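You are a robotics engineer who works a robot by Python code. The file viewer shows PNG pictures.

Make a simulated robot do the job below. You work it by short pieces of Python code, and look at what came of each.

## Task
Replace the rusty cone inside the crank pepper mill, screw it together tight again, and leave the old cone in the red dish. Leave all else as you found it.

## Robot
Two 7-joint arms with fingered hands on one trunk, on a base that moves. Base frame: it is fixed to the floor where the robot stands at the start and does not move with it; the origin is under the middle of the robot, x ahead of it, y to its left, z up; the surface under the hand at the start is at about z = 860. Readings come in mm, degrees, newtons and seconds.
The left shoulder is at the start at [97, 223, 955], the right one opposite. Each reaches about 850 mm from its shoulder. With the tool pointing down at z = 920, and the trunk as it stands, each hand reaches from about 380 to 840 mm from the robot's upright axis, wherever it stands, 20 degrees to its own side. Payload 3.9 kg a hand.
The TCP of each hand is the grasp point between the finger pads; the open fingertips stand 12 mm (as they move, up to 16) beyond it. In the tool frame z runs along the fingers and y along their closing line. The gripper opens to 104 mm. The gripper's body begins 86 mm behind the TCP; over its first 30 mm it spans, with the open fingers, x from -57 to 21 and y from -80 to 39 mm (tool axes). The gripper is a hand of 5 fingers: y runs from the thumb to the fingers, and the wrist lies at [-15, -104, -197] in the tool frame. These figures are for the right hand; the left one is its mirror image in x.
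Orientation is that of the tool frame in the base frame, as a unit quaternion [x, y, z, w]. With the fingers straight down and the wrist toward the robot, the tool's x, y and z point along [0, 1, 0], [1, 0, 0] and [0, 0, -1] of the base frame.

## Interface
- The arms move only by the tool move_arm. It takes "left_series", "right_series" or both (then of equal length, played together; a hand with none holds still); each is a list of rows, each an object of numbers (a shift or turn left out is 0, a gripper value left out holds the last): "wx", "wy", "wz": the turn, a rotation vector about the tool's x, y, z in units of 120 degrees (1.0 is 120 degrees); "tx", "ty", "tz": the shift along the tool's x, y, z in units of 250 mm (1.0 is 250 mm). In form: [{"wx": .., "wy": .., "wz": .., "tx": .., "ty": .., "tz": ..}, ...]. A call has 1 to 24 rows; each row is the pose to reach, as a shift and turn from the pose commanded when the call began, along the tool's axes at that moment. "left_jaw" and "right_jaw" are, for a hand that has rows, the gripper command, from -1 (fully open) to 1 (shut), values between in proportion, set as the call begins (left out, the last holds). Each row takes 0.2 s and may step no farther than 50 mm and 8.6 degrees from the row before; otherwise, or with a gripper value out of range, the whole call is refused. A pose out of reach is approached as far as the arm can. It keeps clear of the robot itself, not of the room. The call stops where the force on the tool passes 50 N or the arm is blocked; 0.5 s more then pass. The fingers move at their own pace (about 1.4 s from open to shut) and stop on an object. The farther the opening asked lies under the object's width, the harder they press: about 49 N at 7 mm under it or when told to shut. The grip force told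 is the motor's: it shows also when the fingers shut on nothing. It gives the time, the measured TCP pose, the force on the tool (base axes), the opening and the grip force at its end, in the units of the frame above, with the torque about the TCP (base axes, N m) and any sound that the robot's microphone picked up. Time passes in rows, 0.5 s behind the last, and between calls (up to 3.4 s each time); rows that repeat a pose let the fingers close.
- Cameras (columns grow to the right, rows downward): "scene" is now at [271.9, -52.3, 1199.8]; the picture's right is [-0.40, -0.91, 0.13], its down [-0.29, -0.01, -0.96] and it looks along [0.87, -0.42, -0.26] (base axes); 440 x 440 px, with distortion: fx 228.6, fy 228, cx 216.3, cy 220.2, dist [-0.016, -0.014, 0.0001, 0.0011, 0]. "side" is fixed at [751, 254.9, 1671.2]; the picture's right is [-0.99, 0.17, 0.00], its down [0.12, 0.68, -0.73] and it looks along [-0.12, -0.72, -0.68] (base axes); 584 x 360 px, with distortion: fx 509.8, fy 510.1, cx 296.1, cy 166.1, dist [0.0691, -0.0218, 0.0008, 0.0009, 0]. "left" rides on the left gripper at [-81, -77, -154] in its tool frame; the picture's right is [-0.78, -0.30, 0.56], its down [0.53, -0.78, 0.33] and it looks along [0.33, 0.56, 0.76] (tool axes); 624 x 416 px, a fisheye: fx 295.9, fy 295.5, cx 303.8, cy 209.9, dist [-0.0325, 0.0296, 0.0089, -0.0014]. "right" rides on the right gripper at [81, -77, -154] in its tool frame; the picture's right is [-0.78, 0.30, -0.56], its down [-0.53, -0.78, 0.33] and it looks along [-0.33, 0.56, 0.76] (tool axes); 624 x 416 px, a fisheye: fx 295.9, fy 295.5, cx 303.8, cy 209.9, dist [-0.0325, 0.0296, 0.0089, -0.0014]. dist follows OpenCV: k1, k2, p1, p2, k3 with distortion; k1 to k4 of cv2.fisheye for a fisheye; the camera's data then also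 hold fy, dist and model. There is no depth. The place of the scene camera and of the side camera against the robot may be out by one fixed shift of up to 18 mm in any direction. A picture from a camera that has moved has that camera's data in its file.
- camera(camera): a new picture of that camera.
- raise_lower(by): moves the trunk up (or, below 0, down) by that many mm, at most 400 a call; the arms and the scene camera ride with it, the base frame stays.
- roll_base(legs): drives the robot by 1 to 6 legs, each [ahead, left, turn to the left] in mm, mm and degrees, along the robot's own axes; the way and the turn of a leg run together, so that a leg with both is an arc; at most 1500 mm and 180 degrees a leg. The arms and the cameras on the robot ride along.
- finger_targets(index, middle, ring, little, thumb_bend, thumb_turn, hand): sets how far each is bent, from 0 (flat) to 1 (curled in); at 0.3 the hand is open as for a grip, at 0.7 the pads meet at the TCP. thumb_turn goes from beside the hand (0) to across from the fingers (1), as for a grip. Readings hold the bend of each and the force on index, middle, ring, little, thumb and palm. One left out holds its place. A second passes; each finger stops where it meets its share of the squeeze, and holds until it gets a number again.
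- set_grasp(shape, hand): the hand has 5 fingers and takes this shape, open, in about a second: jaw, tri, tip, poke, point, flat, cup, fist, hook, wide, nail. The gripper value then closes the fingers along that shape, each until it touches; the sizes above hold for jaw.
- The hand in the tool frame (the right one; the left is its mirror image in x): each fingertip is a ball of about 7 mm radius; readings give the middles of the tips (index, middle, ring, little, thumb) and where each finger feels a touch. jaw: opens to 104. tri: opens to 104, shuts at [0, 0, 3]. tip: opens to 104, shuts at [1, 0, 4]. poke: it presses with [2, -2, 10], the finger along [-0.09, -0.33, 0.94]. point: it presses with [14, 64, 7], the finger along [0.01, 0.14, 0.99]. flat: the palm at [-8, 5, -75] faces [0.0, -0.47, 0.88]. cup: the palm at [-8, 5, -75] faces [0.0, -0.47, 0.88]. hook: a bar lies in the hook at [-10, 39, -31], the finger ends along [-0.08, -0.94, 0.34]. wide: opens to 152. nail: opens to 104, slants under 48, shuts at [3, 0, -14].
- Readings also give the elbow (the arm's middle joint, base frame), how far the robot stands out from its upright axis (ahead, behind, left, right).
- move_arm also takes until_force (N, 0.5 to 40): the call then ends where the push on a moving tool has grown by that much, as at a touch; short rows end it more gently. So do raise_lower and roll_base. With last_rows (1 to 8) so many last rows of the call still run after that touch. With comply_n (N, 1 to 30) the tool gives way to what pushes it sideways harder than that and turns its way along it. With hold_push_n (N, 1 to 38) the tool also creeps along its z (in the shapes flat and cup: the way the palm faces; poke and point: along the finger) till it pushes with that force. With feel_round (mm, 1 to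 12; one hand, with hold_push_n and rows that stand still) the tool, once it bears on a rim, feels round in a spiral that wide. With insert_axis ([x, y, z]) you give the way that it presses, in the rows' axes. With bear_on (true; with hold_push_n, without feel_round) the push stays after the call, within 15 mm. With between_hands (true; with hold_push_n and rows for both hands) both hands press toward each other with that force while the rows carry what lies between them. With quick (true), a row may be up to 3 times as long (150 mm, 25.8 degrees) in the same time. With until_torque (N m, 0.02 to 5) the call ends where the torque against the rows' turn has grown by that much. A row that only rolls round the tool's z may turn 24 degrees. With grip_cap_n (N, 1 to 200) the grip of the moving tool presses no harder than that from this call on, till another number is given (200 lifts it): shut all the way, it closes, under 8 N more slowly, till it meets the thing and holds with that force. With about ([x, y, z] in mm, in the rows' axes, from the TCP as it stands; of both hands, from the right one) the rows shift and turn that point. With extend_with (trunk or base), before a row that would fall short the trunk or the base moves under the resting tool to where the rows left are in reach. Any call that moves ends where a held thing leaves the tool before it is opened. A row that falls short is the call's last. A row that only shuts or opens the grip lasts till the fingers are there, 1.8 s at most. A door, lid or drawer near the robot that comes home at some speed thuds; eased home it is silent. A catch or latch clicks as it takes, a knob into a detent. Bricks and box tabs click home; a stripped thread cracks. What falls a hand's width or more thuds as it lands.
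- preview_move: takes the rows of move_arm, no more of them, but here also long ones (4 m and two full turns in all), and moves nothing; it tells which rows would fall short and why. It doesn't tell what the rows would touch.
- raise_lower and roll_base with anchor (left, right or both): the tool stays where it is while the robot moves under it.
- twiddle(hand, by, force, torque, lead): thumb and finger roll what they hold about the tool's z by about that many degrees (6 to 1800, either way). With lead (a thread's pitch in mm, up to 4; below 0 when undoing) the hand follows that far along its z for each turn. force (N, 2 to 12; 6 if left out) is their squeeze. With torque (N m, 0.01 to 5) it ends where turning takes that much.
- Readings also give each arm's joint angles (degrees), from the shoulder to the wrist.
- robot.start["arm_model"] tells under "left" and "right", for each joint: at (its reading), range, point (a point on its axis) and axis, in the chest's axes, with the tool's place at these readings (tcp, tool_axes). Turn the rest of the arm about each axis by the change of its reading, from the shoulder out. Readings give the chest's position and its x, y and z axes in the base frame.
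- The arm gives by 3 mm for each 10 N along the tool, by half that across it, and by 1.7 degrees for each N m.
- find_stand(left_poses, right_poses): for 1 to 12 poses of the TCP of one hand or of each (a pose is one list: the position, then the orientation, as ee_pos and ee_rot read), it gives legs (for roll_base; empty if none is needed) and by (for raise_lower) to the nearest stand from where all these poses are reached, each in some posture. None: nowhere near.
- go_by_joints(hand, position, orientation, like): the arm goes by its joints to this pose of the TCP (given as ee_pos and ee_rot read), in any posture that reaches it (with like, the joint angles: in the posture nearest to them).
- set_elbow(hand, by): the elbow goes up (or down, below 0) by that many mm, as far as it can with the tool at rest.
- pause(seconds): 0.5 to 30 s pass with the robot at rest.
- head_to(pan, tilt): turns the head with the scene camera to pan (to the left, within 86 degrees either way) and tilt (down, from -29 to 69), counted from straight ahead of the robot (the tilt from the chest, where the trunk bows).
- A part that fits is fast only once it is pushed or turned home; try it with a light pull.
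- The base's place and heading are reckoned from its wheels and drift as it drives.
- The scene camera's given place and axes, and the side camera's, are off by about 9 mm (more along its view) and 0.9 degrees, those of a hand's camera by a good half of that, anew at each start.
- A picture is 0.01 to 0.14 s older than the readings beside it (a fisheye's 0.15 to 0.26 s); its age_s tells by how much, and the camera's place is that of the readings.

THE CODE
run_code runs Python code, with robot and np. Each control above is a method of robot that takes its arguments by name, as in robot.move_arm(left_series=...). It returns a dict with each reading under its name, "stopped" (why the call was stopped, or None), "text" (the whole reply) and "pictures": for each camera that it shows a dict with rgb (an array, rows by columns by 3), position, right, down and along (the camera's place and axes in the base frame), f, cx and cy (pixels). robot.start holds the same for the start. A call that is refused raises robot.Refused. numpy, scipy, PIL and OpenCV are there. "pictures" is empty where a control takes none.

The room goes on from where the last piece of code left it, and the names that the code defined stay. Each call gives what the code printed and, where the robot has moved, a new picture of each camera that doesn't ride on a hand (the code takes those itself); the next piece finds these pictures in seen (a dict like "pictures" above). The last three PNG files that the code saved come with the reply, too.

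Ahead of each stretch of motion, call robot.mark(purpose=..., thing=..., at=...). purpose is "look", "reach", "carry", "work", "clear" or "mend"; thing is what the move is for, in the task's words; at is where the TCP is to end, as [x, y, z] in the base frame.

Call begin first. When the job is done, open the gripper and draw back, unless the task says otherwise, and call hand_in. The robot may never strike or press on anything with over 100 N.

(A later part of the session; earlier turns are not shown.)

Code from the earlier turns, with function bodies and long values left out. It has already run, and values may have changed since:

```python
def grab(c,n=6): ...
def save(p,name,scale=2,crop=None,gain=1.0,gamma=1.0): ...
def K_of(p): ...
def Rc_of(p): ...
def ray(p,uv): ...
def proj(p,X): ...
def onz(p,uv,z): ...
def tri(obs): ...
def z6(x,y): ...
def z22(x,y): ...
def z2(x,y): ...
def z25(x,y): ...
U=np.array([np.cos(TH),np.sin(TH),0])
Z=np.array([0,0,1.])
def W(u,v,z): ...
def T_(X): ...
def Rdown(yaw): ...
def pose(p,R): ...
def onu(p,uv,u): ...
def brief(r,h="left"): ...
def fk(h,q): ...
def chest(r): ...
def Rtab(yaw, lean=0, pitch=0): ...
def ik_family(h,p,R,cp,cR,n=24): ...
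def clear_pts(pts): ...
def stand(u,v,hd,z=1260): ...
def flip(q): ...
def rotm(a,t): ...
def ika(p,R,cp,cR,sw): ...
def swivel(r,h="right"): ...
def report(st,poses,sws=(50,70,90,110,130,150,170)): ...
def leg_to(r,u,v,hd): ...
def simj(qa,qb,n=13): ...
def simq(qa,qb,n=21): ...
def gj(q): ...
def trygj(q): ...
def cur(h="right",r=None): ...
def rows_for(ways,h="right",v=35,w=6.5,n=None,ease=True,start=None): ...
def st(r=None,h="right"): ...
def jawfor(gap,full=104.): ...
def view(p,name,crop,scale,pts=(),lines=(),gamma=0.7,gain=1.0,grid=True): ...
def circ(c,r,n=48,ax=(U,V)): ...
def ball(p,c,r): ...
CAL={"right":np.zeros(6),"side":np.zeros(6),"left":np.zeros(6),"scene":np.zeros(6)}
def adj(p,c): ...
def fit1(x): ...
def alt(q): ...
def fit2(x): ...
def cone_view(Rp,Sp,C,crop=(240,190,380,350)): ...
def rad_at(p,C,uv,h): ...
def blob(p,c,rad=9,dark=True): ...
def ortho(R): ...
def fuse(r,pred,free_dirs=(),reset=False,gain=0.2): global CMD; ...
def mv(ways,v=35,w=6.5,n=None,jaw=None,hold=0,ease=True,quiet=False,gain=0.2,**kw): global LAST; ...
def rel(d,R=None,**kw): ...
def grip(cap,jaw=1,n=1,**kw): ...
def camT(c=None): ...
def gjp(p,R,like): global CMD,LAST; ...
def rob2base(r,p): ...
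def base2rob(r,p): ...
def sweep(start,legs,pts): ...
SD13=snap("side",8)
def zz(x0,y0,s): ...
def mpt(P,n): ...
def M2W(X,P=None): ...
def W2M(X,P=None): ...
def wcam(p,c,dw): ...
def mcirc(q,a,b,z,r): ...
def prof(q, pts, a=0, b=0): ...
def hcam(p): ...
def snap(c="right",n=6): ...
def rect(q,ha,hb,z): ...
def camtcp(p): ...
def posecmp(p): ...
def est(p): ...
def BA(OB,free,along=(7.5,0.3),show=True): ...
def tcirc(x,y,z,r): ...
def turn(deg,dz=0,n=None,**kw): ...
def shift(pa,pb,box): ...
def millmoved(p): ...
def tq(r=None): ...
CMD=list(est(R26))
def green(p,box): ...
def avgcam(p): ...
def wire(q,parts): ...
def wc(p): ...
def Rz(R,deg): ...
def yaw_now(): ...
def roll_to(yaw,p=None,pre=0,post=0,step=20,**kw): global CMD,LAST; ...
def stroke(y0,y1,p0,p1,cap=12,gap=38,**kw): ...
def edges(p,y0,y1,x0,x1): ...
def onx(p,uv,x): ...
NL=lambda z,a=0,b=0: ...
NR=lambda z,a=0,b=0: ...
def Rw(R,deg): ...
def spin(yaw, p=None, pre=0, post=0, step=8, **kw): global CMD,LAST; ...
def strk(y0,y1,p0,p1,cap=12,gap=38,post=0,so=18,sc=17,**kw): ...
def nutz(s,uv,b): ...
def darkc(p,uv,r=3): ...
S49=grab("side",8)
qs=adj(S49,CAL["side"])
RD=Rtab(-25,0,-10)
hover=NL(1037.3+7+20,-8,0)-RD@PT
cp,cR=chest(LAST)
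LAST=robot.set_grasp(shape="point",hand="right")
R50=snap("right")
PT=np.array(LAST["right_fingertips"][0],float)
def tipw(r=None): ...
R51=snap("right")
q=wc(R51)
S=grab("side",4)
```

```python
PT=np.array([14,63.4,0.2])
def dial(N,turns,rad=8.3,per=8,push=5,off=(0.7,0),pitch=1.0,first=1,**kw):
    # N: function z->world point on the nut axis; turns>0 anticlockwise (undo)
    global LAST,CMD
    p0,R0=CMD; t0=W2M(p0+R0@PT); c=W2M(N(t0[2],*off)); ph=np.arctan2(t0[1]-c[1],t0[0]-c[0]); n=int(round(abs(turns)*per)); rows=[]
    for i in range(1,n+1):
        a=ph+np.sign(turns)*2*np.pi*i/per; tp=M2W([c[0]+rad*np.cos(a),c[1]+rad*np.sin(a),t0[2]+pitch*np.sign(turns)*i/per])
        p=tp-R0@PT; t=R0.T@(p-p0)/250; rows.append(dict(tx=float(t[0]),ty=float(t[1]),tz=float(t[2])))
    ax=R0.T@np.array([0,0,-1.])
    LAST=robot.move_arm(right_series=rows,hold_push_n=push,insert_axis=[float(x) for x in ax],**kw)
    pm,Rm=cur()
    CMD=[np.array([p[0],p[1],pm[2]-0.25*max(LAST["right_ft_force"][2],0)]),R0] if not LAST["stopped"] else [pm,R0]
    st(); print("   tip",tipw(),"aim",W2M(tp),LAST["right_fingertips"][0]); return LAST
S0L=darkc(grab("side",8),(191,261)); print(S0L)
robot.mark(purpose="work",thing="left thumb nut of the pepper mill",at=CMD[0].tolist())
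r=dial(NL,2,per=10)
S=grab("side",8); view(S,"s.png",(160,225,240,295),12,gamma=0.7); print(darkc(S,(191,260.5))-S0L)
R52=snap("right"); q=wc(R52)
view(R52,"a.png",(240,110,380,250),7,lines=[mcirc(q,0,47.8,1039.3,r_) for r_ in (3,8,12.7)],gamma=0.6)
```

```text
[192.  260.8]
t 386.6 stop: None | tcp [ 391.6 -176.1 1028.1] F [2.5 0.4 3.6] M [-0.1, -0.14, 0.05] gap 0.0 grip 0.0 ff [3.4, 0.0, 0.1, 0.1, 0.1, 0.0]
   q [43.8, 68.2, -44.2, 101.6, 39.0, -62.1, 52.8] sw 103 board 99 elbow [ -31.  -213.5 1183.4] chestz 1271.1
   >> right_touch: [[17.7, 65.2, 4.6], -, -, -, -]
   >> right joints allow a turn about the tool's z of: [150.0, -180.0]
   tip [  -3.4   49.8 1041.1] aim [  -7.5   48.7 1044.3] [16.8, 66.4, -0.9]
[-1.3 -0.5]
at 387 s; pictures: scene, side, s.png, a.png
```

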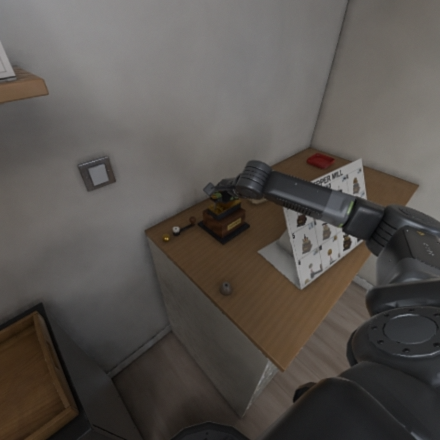

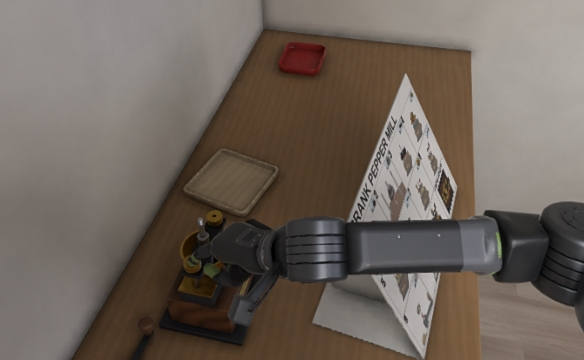

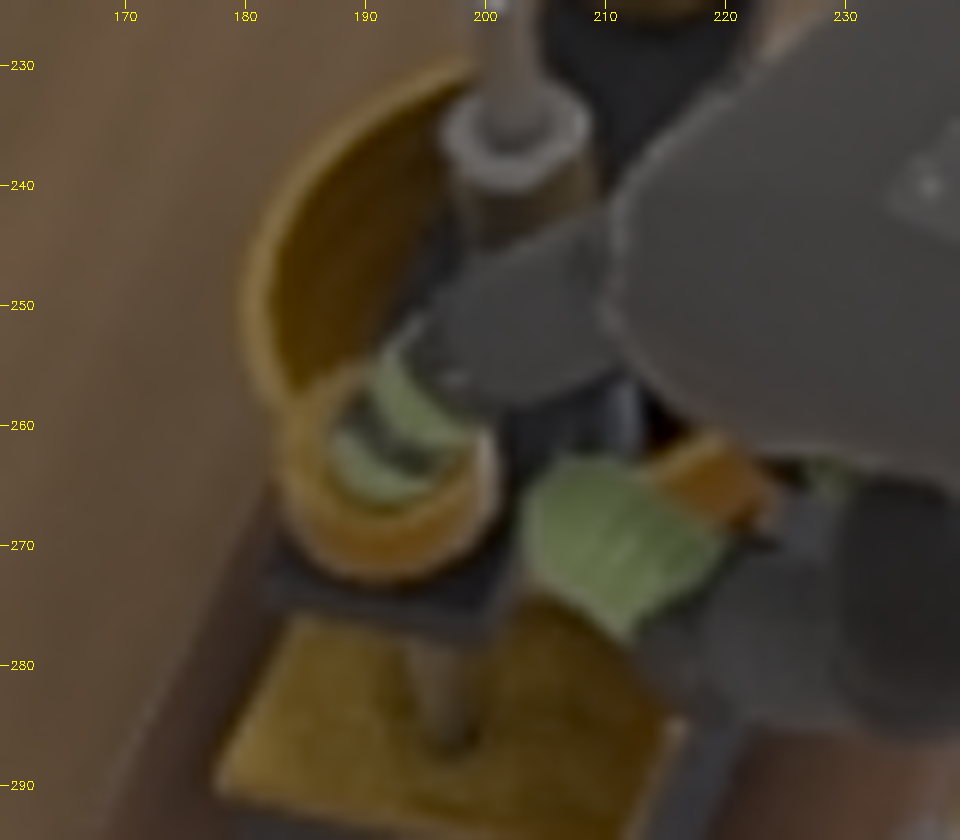

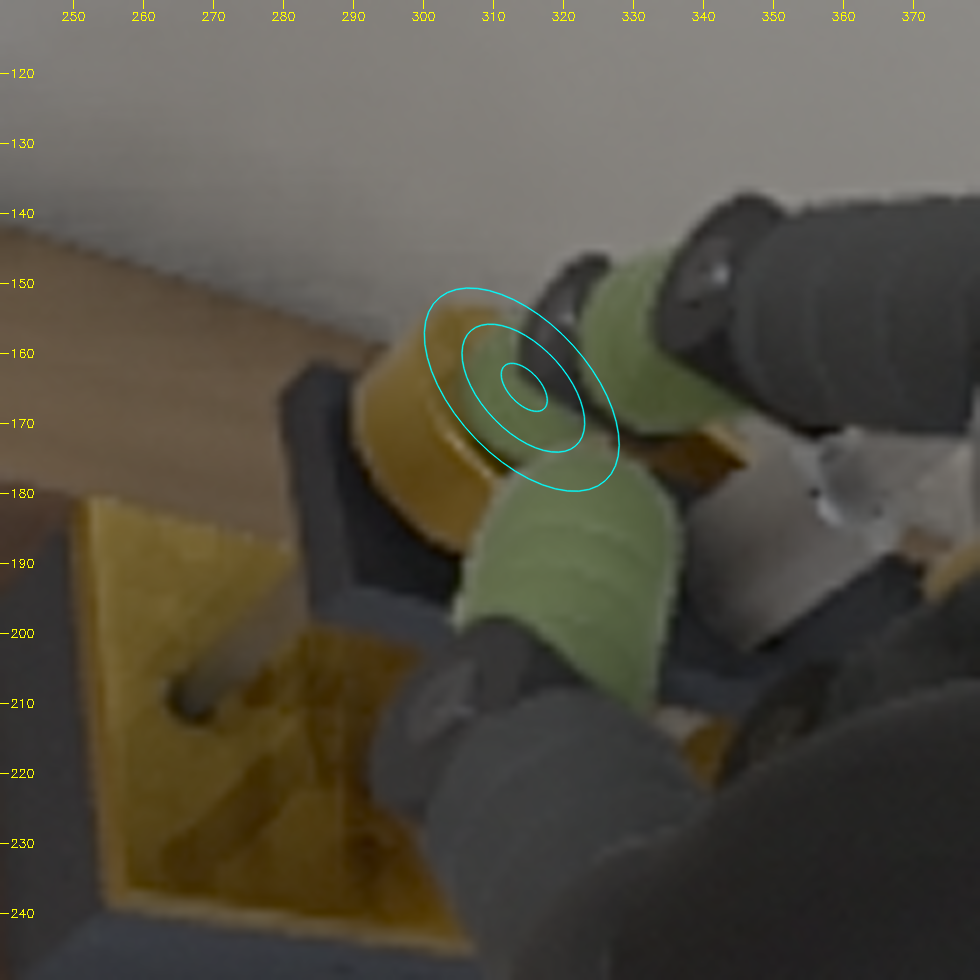

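```python
def nutedge(p,x0=189,x1=195,y0=268,y1=276):
    a=np.asarray(p["rgb"]).astype(float); c=(a[...,0]-a[...,2])[y0:y1+1,x0:x1].mean(1); hi=c[:3].mean(); lo=c[-2:].mean(); 
    return c.round(0),y0-0.5+np.clip((c-lo)/(c[1:4].max()-lo),0,1)[2:].sum()+2
for nm in ("SD13","SDa","S49","S"): print(nm,nutedge(globals()[nm]))
view(S49,"a.png",(175,245,210,280),20,gamma=0.7); view(S,"b.png",(175,245,210,280),20,gamma=0.7); view(SD13,"c.png",(175,245,210,280),20,gamma=0.7)
print(LAST["text"])
```

```text
SD13 (array([71., 69., 64., 59., 52., 39., 22., 10.,  7.]), np.float64(272.74070247933884))
SDa (array([68., 66., 62., 57., 50., 35., 18.,  8.,  7.]), np.float64(272.68023045551126))
S49 (array([58., 55., 52., 47., 36., 20.,  8.,  5.,  9.]), np.float64(272.216340992055))
S (array([53., 58., 58., 53., 40., 22.,  8.,  4.,  9.]), np.float64(272.4126094927684))
time: 386.6
left_ee_pos: [1001.5, 398.1, 1100.3]
left_ee_rot: [0.864, 0.504, 0.001, 0.0]
left_ft_force: [0.4, 0.6, -0.2]
left_wrist_torque: [0.03, -0.03, 0.01]
left_finger_gap: 103.6
left_grasp_force: 0.2
left_shape: jaw
left_bend: [0.3, 0.3, 0.3, 0.3, 0.3, 0.97]
left_finger forces: [0.0, 0.0, 0.0, 0.1, 0.1, 0.0]
left_fingertips: [[-5.5, 58.1, 3.5], [11.3, 58.5, 3.7], [27.6, 59.8, -0.1], [43.3, 57.0, -18.9], [0.3, -58.7, 1.8]]
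left_joint angles: [96.4, 54.5, -91.6, 124.9, -120.3, 79.0, -106.5]
left_elbow: [949.6, 767.0, 1293.2]
right_ee_pos: [772.6, -187.1, 1028.1]
right_ee_rot: [0.93, 0.355, 0.034, 0.085]
right_ft_force: [2.5, -0.6, 3.6]
right_wrist_torque: [-0.1, -0.14, 0.05]
right_finger_gap: 0.0
right_grasp_force: 0.0
right_shape: point
right_bend: [0.25, 1.0, 1.0, 1.0, 0.99, 0.87]
right_finger forces: [3.4, 0.0, 0.1, 0.1, 0.1, 0.0]
right_fingertips: [[16.8, 66.4, -0.9], [-9.5, -7.1, -57.0], [-24.9, -9.4, -62.2], [-37.3, -9.6, -68.1], [17.5, 31.0, -27.1]]
right_touch: [[17.7, 65.2, 4.6], -, -, -, -]
right_joint angles: [43.8, 68.2, -44.2, 101.6, 39.0, -62.1, 52.8]
right_elbow: [369.4, -55.0, 1183.4]
right joints allow a turn about the tool's z of: [150.0, -180.0]
trunk travel left (down, up): [-385.0, 7.0]
robot x, y, heading: [528.1, 456.7, -29.6]
stands out: [608.0, 306.0, 542.0, 596.0]
chest position: [500.8, 469.2, 1271.1]
chest axes: [[0.8703, -0.4926, -0.0012], [0.4926, 0.8703, 0.0003], [0.001, -0.0009, 1.0]]
head pan, tilt: [-35.9, 39.9]
at 387 s; pictures: a.png, b.png, c.png
```

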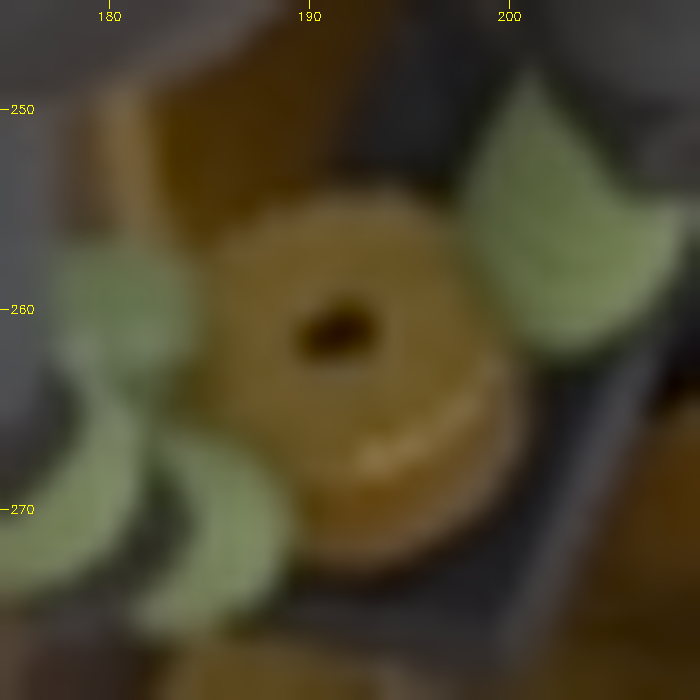

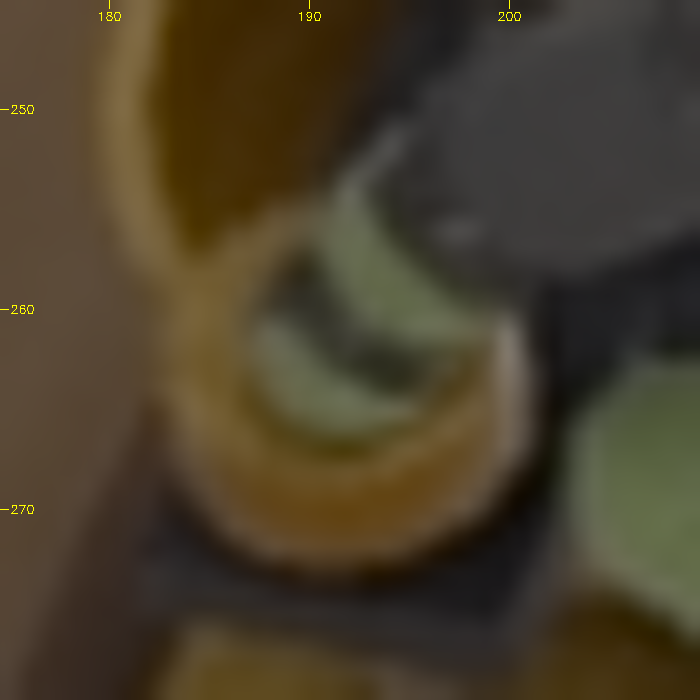

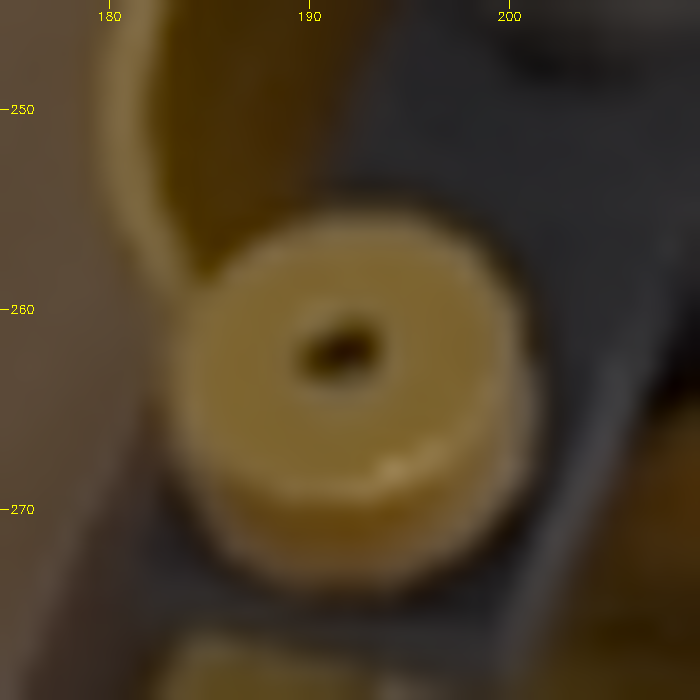

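```python
RD=Rtab(-25,0,0); PT=np.array([14,63.4,0.2])
def tp(N,z,r_,ph,off=(0.7,0)): return N(z,off[0]+r_*np.cos(np.radians(ph)),off[1]+r_*np.sin(np.radians(ph)))-RD@PT
robot.mark(purpose="work",thing="left thumb nut of the pepper mill",at=tp(NL,1033,19,90).tolist())
r=mv([(CMD[0]+Z*9,None),(tp(NL,1050,22,100),RD),(tp(NL,1033,23,90),RD)],n=7,ease=False,gain=0,hold=1); print(tipw(),LAST["right_fingertips"][0])
S53=grab("side",8); view(S53,"s.png",(160,225,240,295),12,gamma=0.7); print(darkc(S53,(191.4,261.2)))
R53=snap("right"); q=wc(R53)
view(R53,"a.png",(260,110,400,250),7,lines=[mcirc(q,0,47.8,1037.3,r_) for r_ in (3,12.7)],gamma=0.6)
```

```text
t 388.6 stop: None | tcp [ 396.6 -153.7 1033.9] F [0.2 1.  0.4] M [0.02, 0.02, 0.01] gap 0.0 grip 0.0 ff [0.1, 0.0, 0.1, 0.1, 0.0, 0.1]
   q [51.6, 61.3, -44.7, 95.2, 47.8, -74.6, 44.7] sw 110 board 115 elbow [   9.3 -201.3 1175.6] chestz 1271.1
   >> right joints allow a turn about the tool's z of: [130.0, -120.0]
[  -2.8   70.5 1033.4] [13.2, 61.7, 0.3]
code112:5: RuntimeWarning: invalid value encountered in scalar divide
  bg=np.median(A[(d>r-0.5)&(d<r+1.2)]); w=np.clip(bg-A-4,0,None)*(d<=r); x,y=(w*X).sum()/w.sum(),(w*Y).sum()/w.sum()
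Traceback (most recent call last):
  File "code117", line 5, in <module>
    S53=grab("side",8); view(S53,"s.png",(160,225,240,295),12,gamma=0.7); print(darkc(S53,(191.4,261.2)))
                                                                                ~~~~~^^^^^^^^^^^^^^^^^^^
  File "code112", line 4, in darkc
    X,Y=np.meshgrid(np.arange(int(round(x))-r-1,int(round(x))+r+2),np.arange(int(round(y))-r-1,int(round(y))+r+2)); d=np.hypot(X-x,Y-y); A=a[Y,X]
                                  ~~~~~^^^
ValueError: cannot convert float NaN to integer
at 389 s; pictures: scene, side, s.png
```

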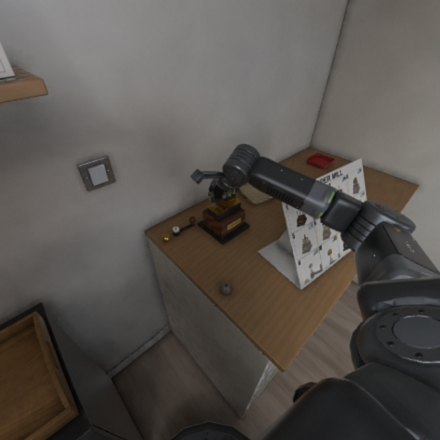

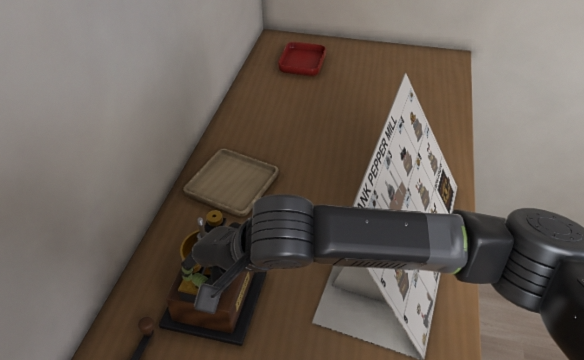

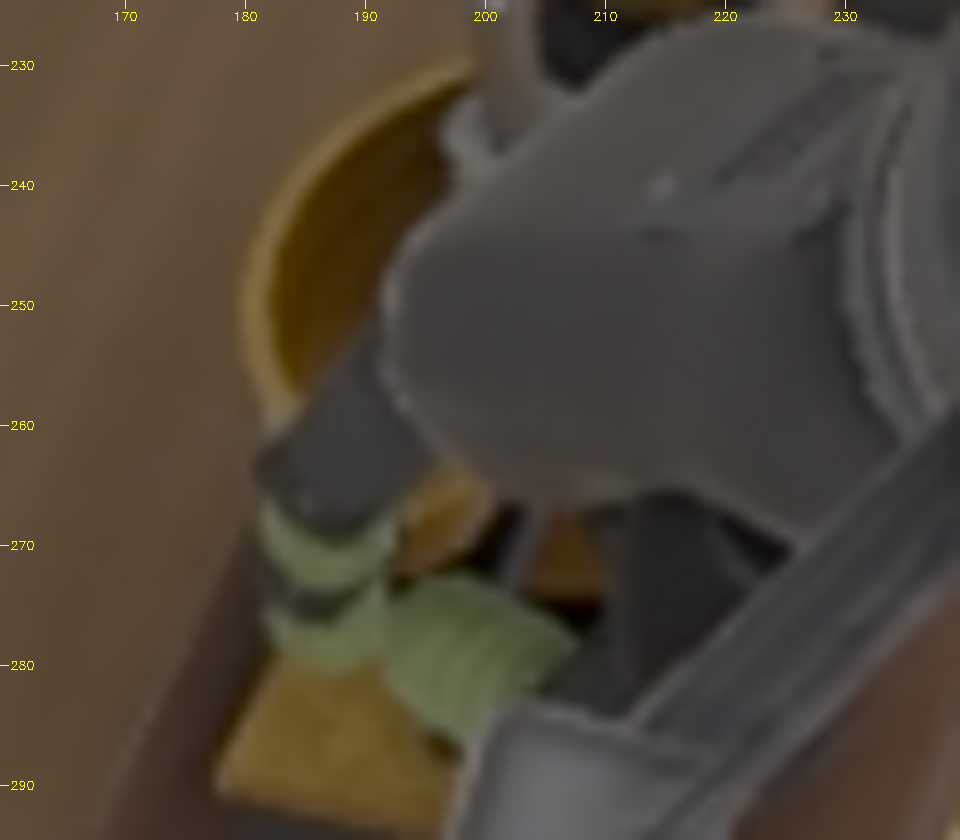

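```python
PT=np.array([13.6,62.6,0.2])
def orbit(N,ph0,ph1,z0,z1,rad=12.5,step=30,lead_in=True,out=None,off=(0.7,0),guard=11,**kw):
    global LAST,CMD
    p0,R0=CMD; n=int(round(abs(ph1-ph0)/step)); P=[]
    if lead_in: P.append(tp(N,z0,rad+2,ph0,off))
    for i in range(1,n+1): P.append(tp(N,z0+(z1-z0)*i/n,rad,ph0+(ph1-ph0)*i/n,off))
    if out: P.append(tp(N,z1,out,ph1,off))
    rows=[]
    for p in P:
        t=R0.T@(p-p0)/250; rows.append(dict(tx=float(t[0]),ty=float(t[1]),tz=float(t[2])))
    if guard: kw["until_force"]=guard
    LAST=robot.move_arm(right_series=rows,**kw)
    CMD=[P[-1],R0] if not LAST["stopped"] else [cur()[0],R0]
    st(); print("   tip",tipw(),LAST["right_fingertips"][0]); return LAST
r=orbit(NL,90,540,1032.5,1034)
S54=grab("side",8); view(S54,"s.png",(175,245,210,280),20,gamma=0.7); print(nutedge(S54))
R54=snap("right"); q=wc(R54)
view(R54,"a.png",(260,110,400,250),7,lines=[mcirc(q,0,47.8,1037.3,r_) for r_ in (3,12.7)]+wire(q,["bridge"]),gamma=0.6)
print(darkc(S54,(191.4,260.6),r=2))
```

```text
t 393.4 stop: None | tcp [ 383.2 -176.7 1032.7] F [-3.6  2.  -0.4] M [-0.05, -0.01, 0.12] gap 95.7 grip 0.1 ff [4.2, 0.0, 0.0, 0.1, 0.1, 0.0]
   q [49.4, 64.5, -42.9, 94.9, 50.2, -72.2, 42.0] sw 108 board 108 elbow [  -9.9 -207.2 1184.1] chestz 1270.4
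   >> right_touch: [[15.0, 63.9, -1.1], -, -, -, -]
   >> right joints allow a turn about the tool's z of: [140.0, -110.0]
   tip [ -21.1   46.8 1030.7] [10.2, 57.9, 1.8]
(array([64., 61., 57., 49., 34., 17.,  6.,  4.,  9.]), np.float64(271.9755538579068))
[191.4 261. ]
at 394 s; pictures: scene, side, s.png, a.png
```

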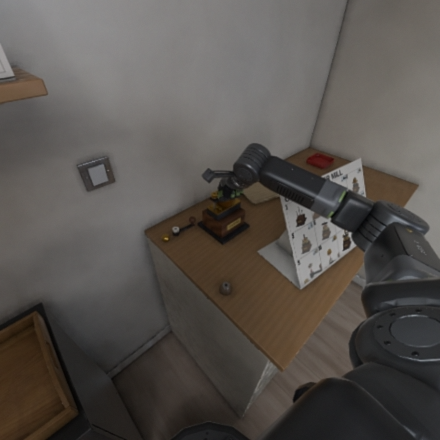

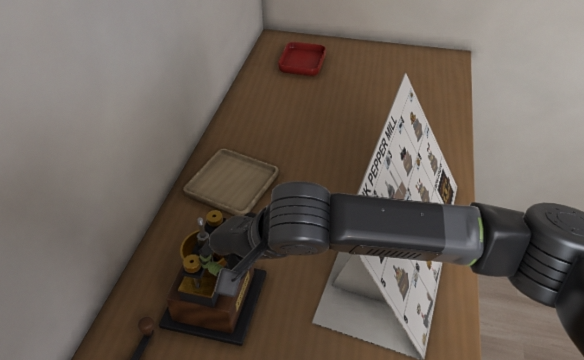

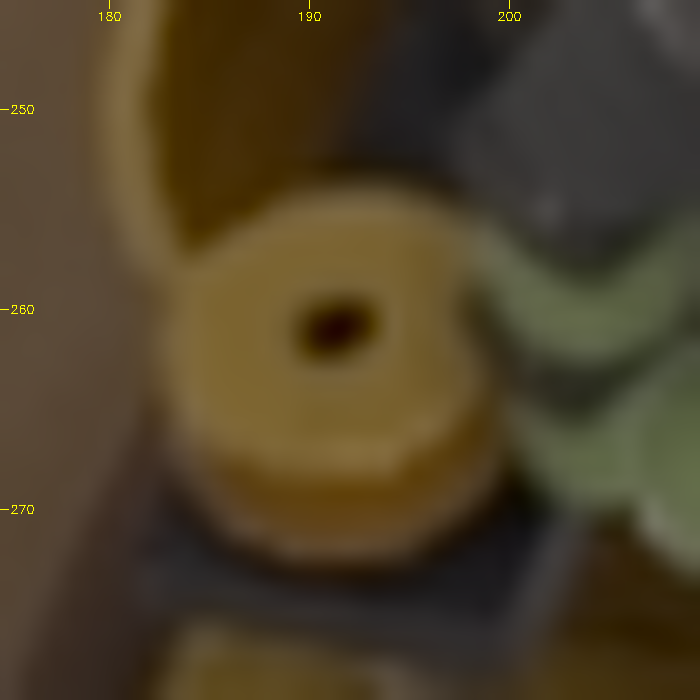

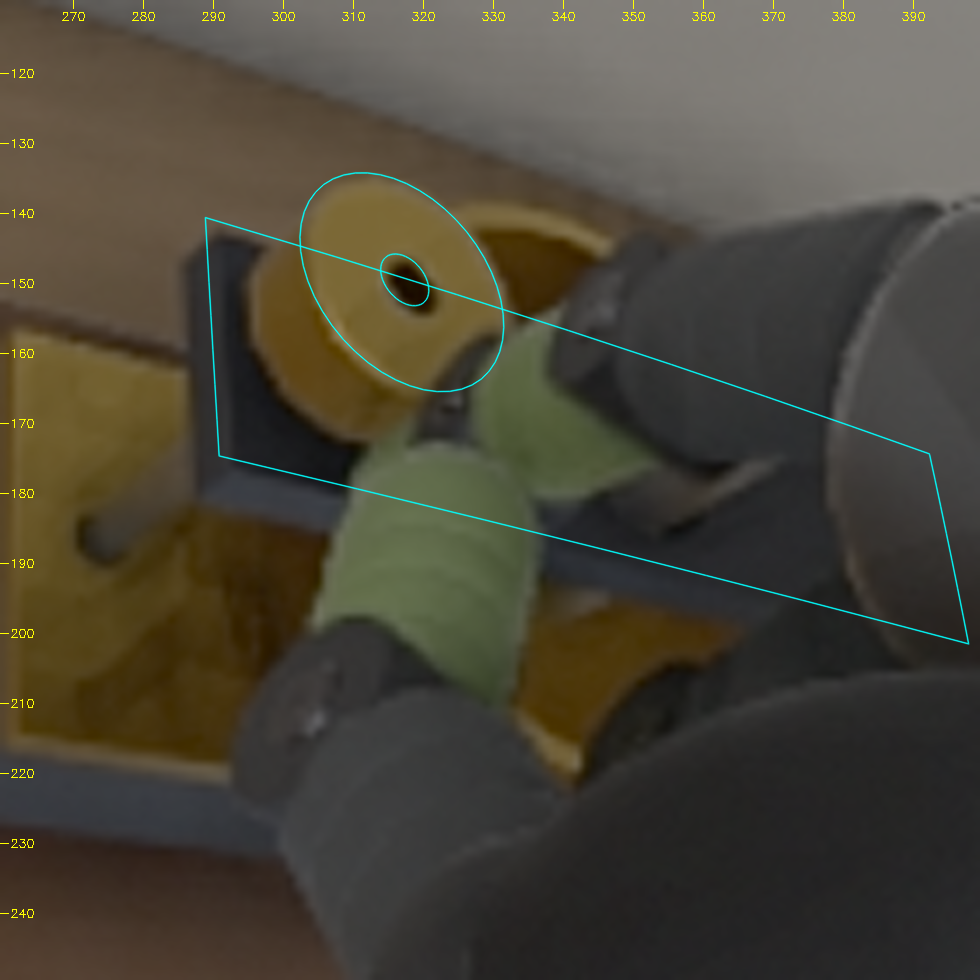

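```python
def nutrise(p,ref=(191.62,262.26)):
    c=darkc(p,(191.3,260.5),r=3); return c,(ref[1]-c[1])/0.405
print(nutrise(S54))
r=orbit(NL,180,900,1034.5,1037,rad=10,lead_in=False,guard=12)
S55=grab("side",8); view(S55,"s.png",(175,245,210,280),20,gamma=0.7); print(nutedge(S55,y0=267,y1=275)); print(nutrise(S55)); print(millmoved(S55))
R55=snap("right"); q=wc(R55)
view(R55,"a.png",(260,110,400,250),7,lines=[mcirc(q,0,47.8,1040,r_) for r_ in (3,12.7)]+wire(q,["bridge"]),gamma=0.6)
```

```text
(array([191.3, 261. ]), np.float64(3.181168895413279))
t 400.6 stop: None | tcp [ 386.9 -173.6 1036.9] F [-4.9  0.6 -0.1] M [-0.03, -0.06, -0.01] gap 95.7 grip 0.0 ff [5.3, 0.0, 0.1, 0.0, 0.0, 0.0]
   q [50.6, 63.9, -43.5, 94.6, 50.0, -73.0, 42.5] sw 108 board 112 elbow [  -1.4 -209.8 1180.8] chestz 1270.9
   >> right_touch: [[13.5, 62.9, 3.1], -, -, -, -]
   >> right joints allow a turn about the tool's z of: [140.0, -110.0]
   tip [ -18.5   50.2 1034.3] [10.4, 56.7, 2.5]
(array([57., 54., 49., 38., 22.,  8.,  1.,  0.,  3.]), np.float64(270.62263406940065))
(array([190. , 259.7]), np.float64(6.415543193170631))
mill shift px ([0.4699999988079071, -0.15000000596046448], 0.959) ([-0.11999999731779099, -0.25], 0.992)
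None
at 401 s; pictures: scene, side, s.png, a.png
```

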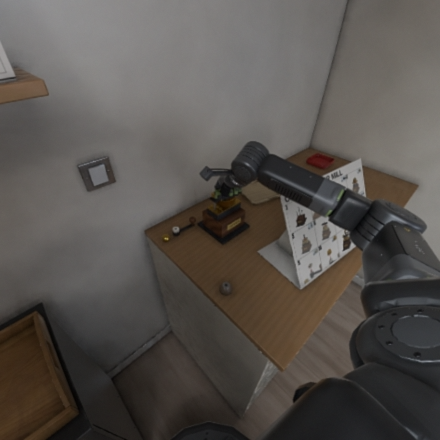

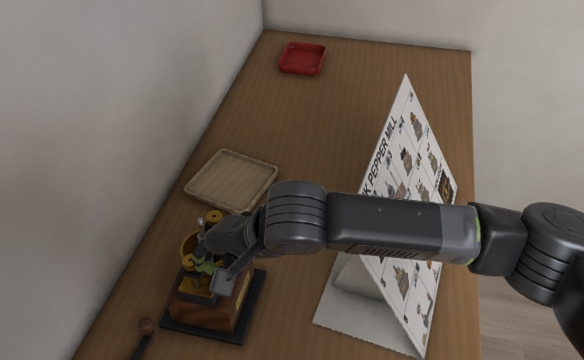

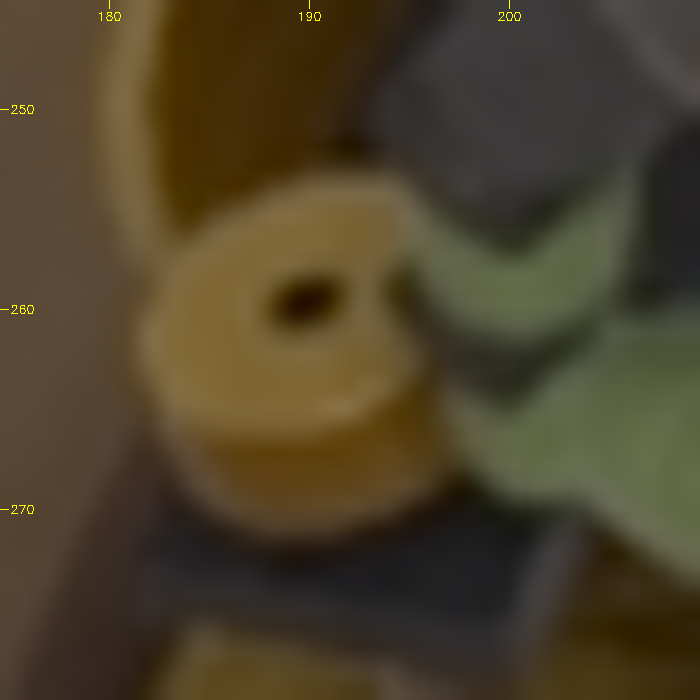

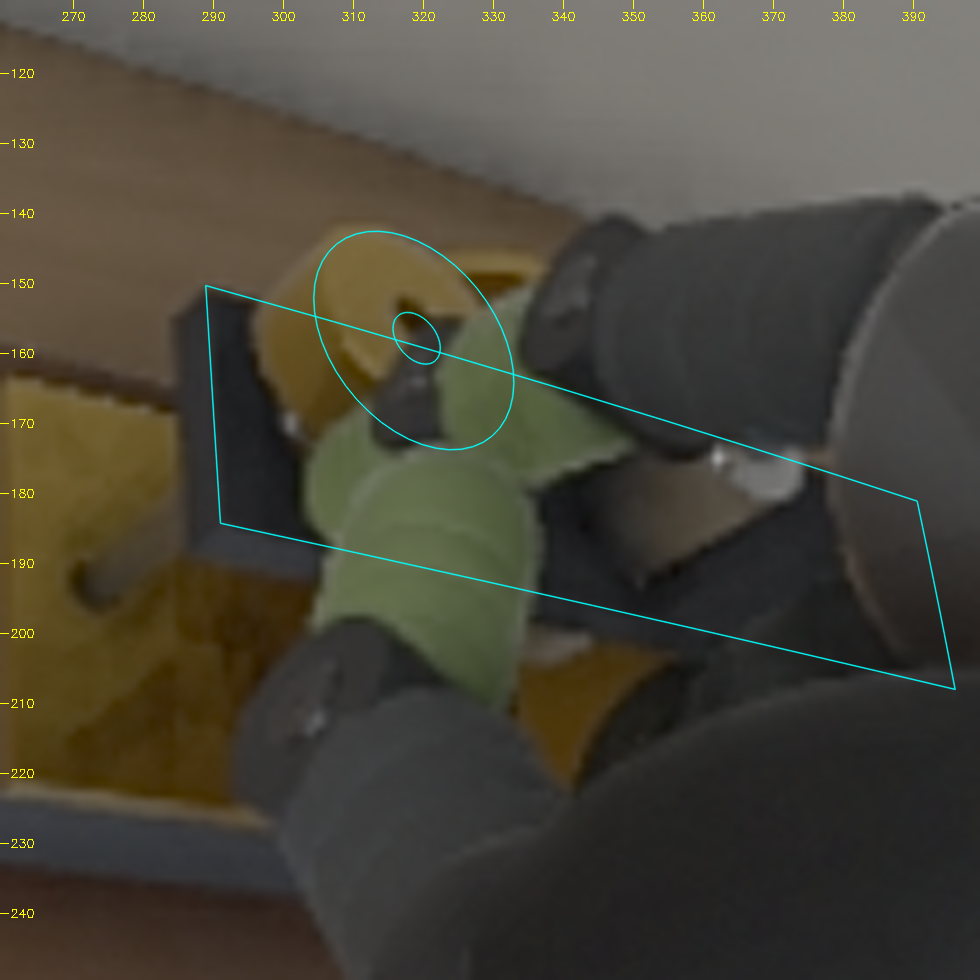

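```python
robot.mark(purpose="clear",thing="left thumb nut of the pepper mill",at=tp(NL,1037,28,180).tolist())
r=mv([(tp(NL,1036.5,28,178),None)],n=7,ease=False,gain=0); print(tipw())
S56=grab("side",8); view(S56,"s.png",(175,245,210,280),20,gamma=0.7); print(nutedge(S56,y0=267,y1=275)); print(nutrise(S56)); print(millmoved(S56))
R56=snap("right"); q=wc(R56)
view(R56,"a.png",(260,110,400,250),7,lines=[mcirc(q,0,47.8,1040,r_) for r_ in (3,12.7)]+wire(q,["bridge"]),gamma=0.6)
```

```text
t 403.8 stop: None | tcp [ 370.1 -176.6 1035.8] F [ 0.2 -0.8 -0.8] M [0.01, 0.0, 0.01] gap 0.0 grip 0.1 ff [0.0, 0.1, 0.0, 0.0, 0.1, 0.0]
   q [48.2, 67.4, -42.8, 98.5, 50.9, -72.1, 44.3] sw 106 board 104 elbow [ -21.8 -213.8 1191.5] chestz 1271.8
   >> right joints allow a turn about the tool's z of: [150.0, -130.0]
[ -28.7   48.2 1036.1]
(array([69., 66., 63., 58., 46., 28., 12.,  4.,  4.]), np.float64(271.47768897768896))
(array([191.2, 260.6]), np.float64(4.002019243837563))
mill shift px ([0.49000000953674316, -0.11999999731779099], 0.949) ([-0.23000000417232513, -0.25], 0.989)
None
at 404 s; pictures: scene, side, s.png, a.png
```

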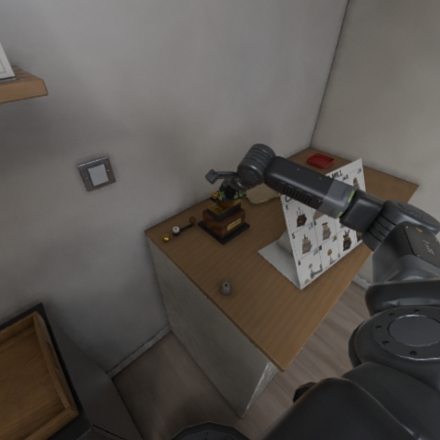

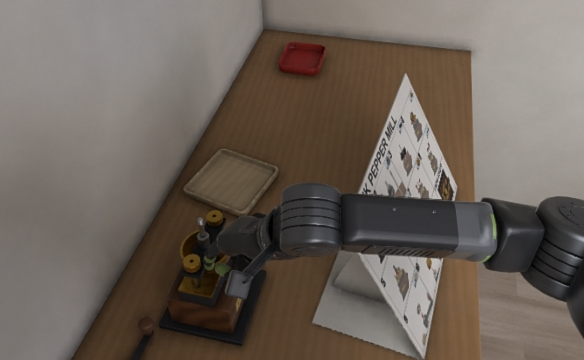

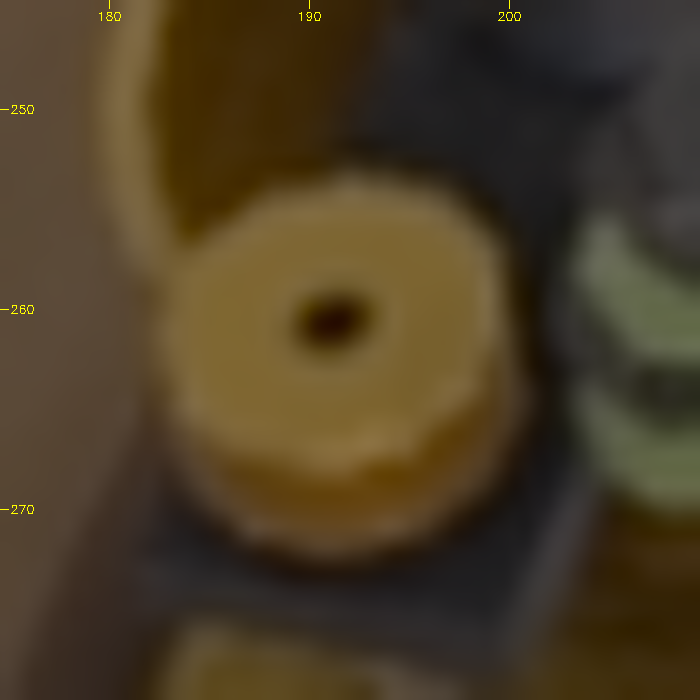

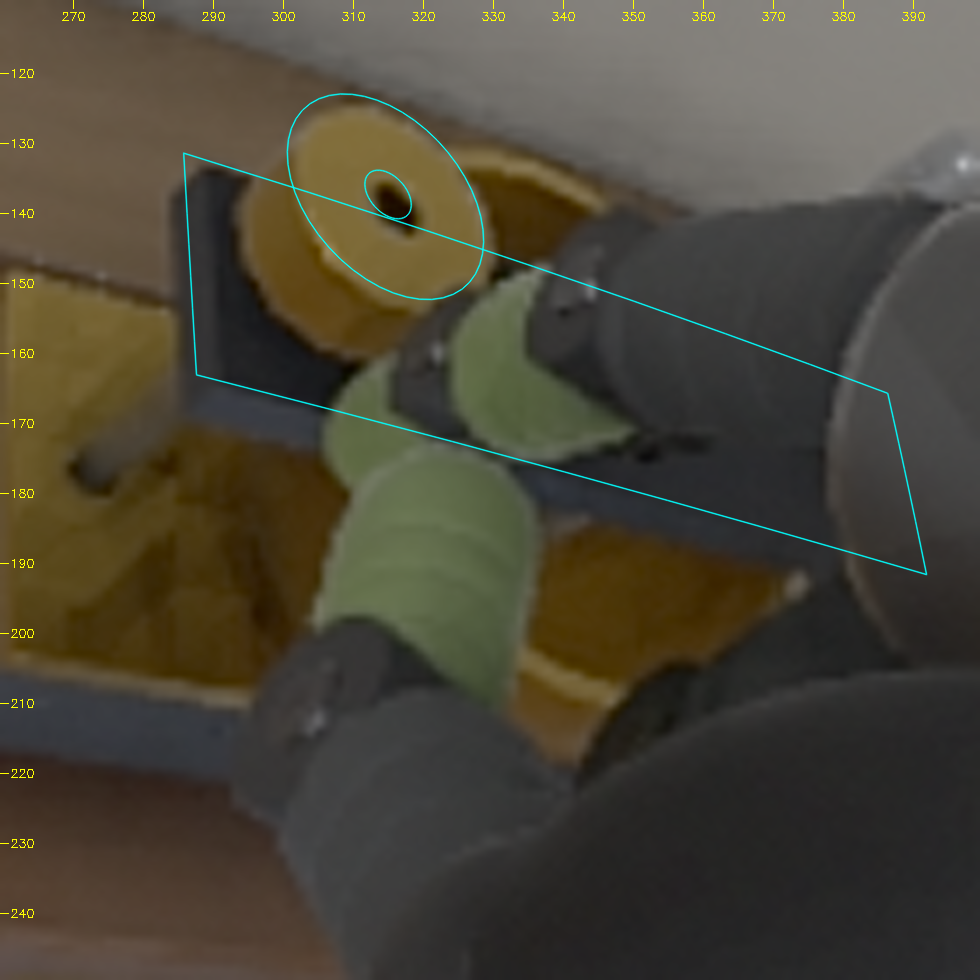

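```python
robot.mark(purpose="reach",thing="left thumb nut of the pepper mill",at=NL(1038.3).tolist())
r=mv([(CMD[0]+Z*28+U*4,None)],n=2,ease=False,gain=0,quiet=True)
LAST=robot.set_grasp(shape="tri",hand="right")
r=mv([(NL(1064,-6,3),Rtab(-25,-8)),(NL(1056,0.5,0.3),None)],n=7,hold=1,jaw=jawfor(40),gain=0)
R57=snap("right"); q=wc(R57); print(W2M(est(R57)[0]))
view(R57,"a.png",(220,170,400,330),6,lines=[mcirc(q,0,47.8,1038.8,r_) for r_ in (3,12.7)]+wire(q,["bridge"])+[mcirc(q,0,0,1042.7,9)],gamma=0.6)
```

```text
t 407.4 stop: None | tcp [ 461.6 -191.  1053.9] F [ 0.1 -0.5  0.9] M [0.0, 0.0, -0.01] gap 39.1 grip 0.2 ff [0.1, 0.0, 0.0, 0.0, 0.0, 0.0]
   q [63.5, 49.0, -47.7, 74.6, 40.5, -78.3, 31.3] sw 117 board 111 elbow [  78.6 -164.3 1181.9] chestz 1271.5
   >> right joints allow a turn about the tool's z of: [90.0, -70.0]
[   0.1   47.9 1054.7]
at 407 s; pictures: scene, side, a.png
```

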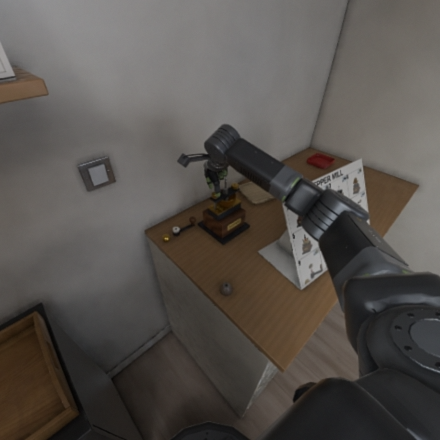

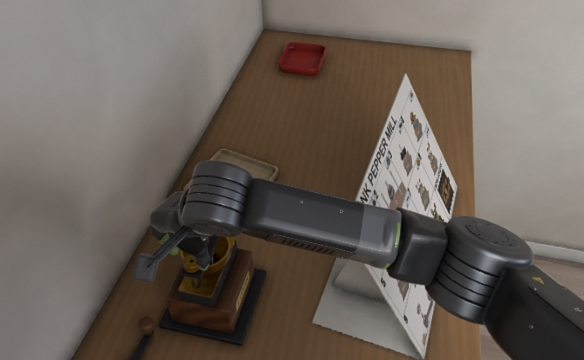

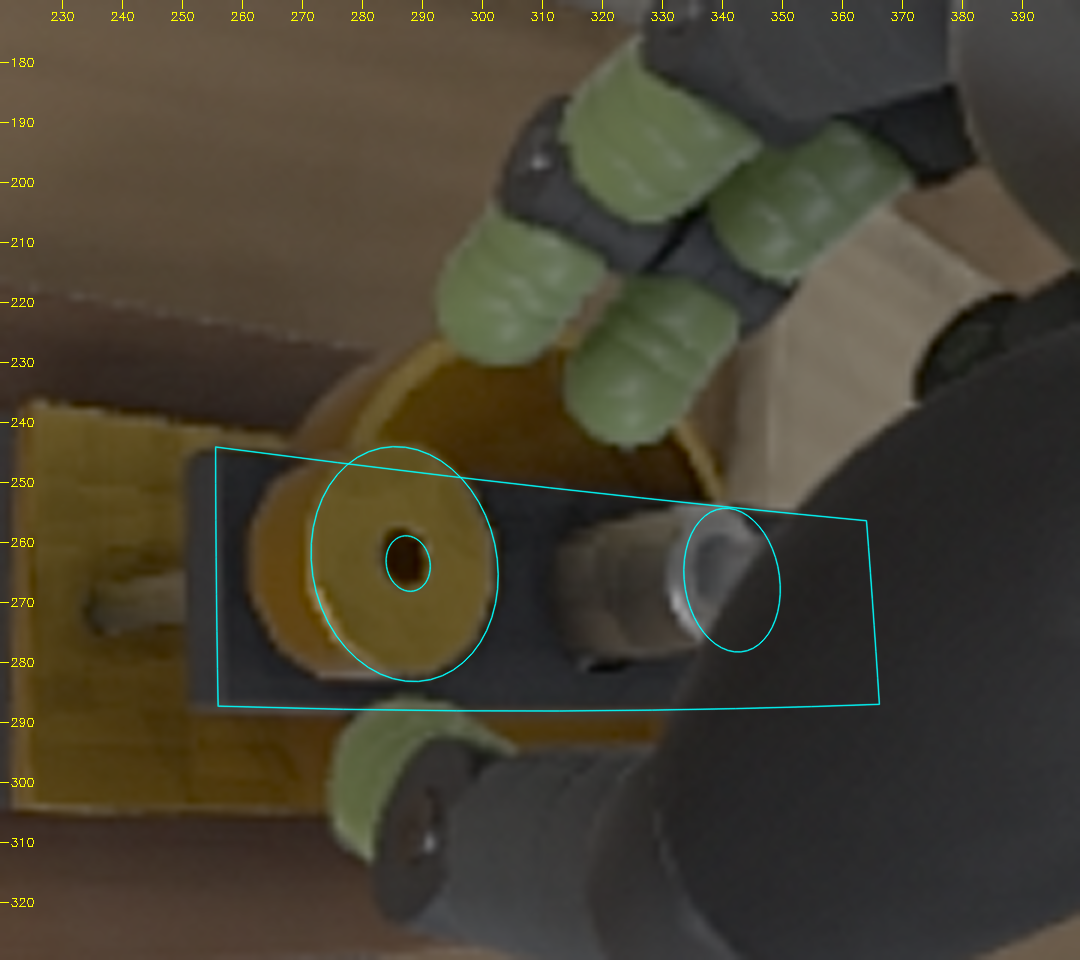

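```python
r=mv([(NL(1039,0.7,0.3),None)],n=3,hold=1,gain=0,ease=False)
r=grip(12,n=1)
R58=snap("right")
robot.mark(purpose="carry",thing="left thumb nut of the pepper mill",at=W(470,-35,875).tolist())
r=spin(-5,NL(1043,0.7,0.3),step=7,until_force=5); tq()
if r["stopped"] is None:
    r=rel([0,0,14],n=3,ease=False,until_force=5)
R59=snap("right"); q=wc(R59); print(W2M(est(R59)[0]))
view(R59,"a.png",(220,170,400,330),6,lines=[mcirc(q,0,47.8,z,3) for z in (1019.5,1030)]+wire(q,["bridge"]),gamma=0.6)
view(R58,"b.png",(220,170,400,330),6,gamma=0.6)
C=grab("scene",4); view(C,"c.png",(190,160,250,220),14,gamma=0.7)
```

```text
t 408.4 stop: None | tcp [ 461.5 -190.3 1038.4] F [ 0.7  0.5 -0.2] M [0.01, 0.02, 0.02] gap 39.2 grip 0.0 ff [0.0, 0.0, 0.0, 0.0, 0.1, 0.0]
   q [61.7, 48.9, -47.8, 74.2, 39.7, -76.3, 31.9] sw 117 board 103 elbow [  76.4 -164.3 1174.7] chestz 1271.5
   >> right joints allow a turn about the tool's z of: [90.0, -70.0]
t 410.3 stop: None | tcp [ 461.4 -189.9 1038.4] F [-0.4  0.5  0.4] M [0.03, 0.0, -0.03] gap 20.5 grip 9.9 ff [4.1, 3.4, 0.0, 0.0, 7.6, 0.1]
   q [61.7, 48.9, -47.8, 74.2, 39.8, -76.3, 31.9] sw 117 board 103 elbow [  76.4 -164.3 1174.7] chestz 1271.5
   >> right_touch: [[6.7, 10.7, 4.0], [-6.2, 10.9, 2.9], -, -, [0.0, -12.3, 3.0]]
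   >> right joints allow a turn about the tool's z of: [90.0, -70.0]
   tips [8.2, 16.2, 3.0] [0.0, -18.3, 2.9]
   Mz 0.01 F [-0.2, 0.3, -0.8] gap 19.0 grip 11.6 [5.2, 6.2] 10.6 tips x [8.6, -9.1, -0.3] None []
t 412.4 stop: None | tcp [ 460.8 -190.6 1055.6] F [-0.2 -0.3  0.2] M [-0.02, 0.03, -0.02] gap 18.6 grip 12.1 ff [5.2, 5.5, 0.0, 0.1, 9.8, 0.1]
   q [62.8, 52.6, -46.9, 73.4, 54.0, -69.3, 8.9] sw 116 board 103 elbow [  63.  -176.1 1187.3] chestz 1271.5
   >> right_touch: [[7.1, 11.4, 2.8], [-6.3, 10.9, 3.1], -, -, [0.2, -11.8, 3.0]]
   >> right joints allow a turn about the tool's z of: [110.0, -60.0]
[  -0.4   47.8 1055.3]
at 412 s; pictures: scene, side, a.png, b.png, c.png
```

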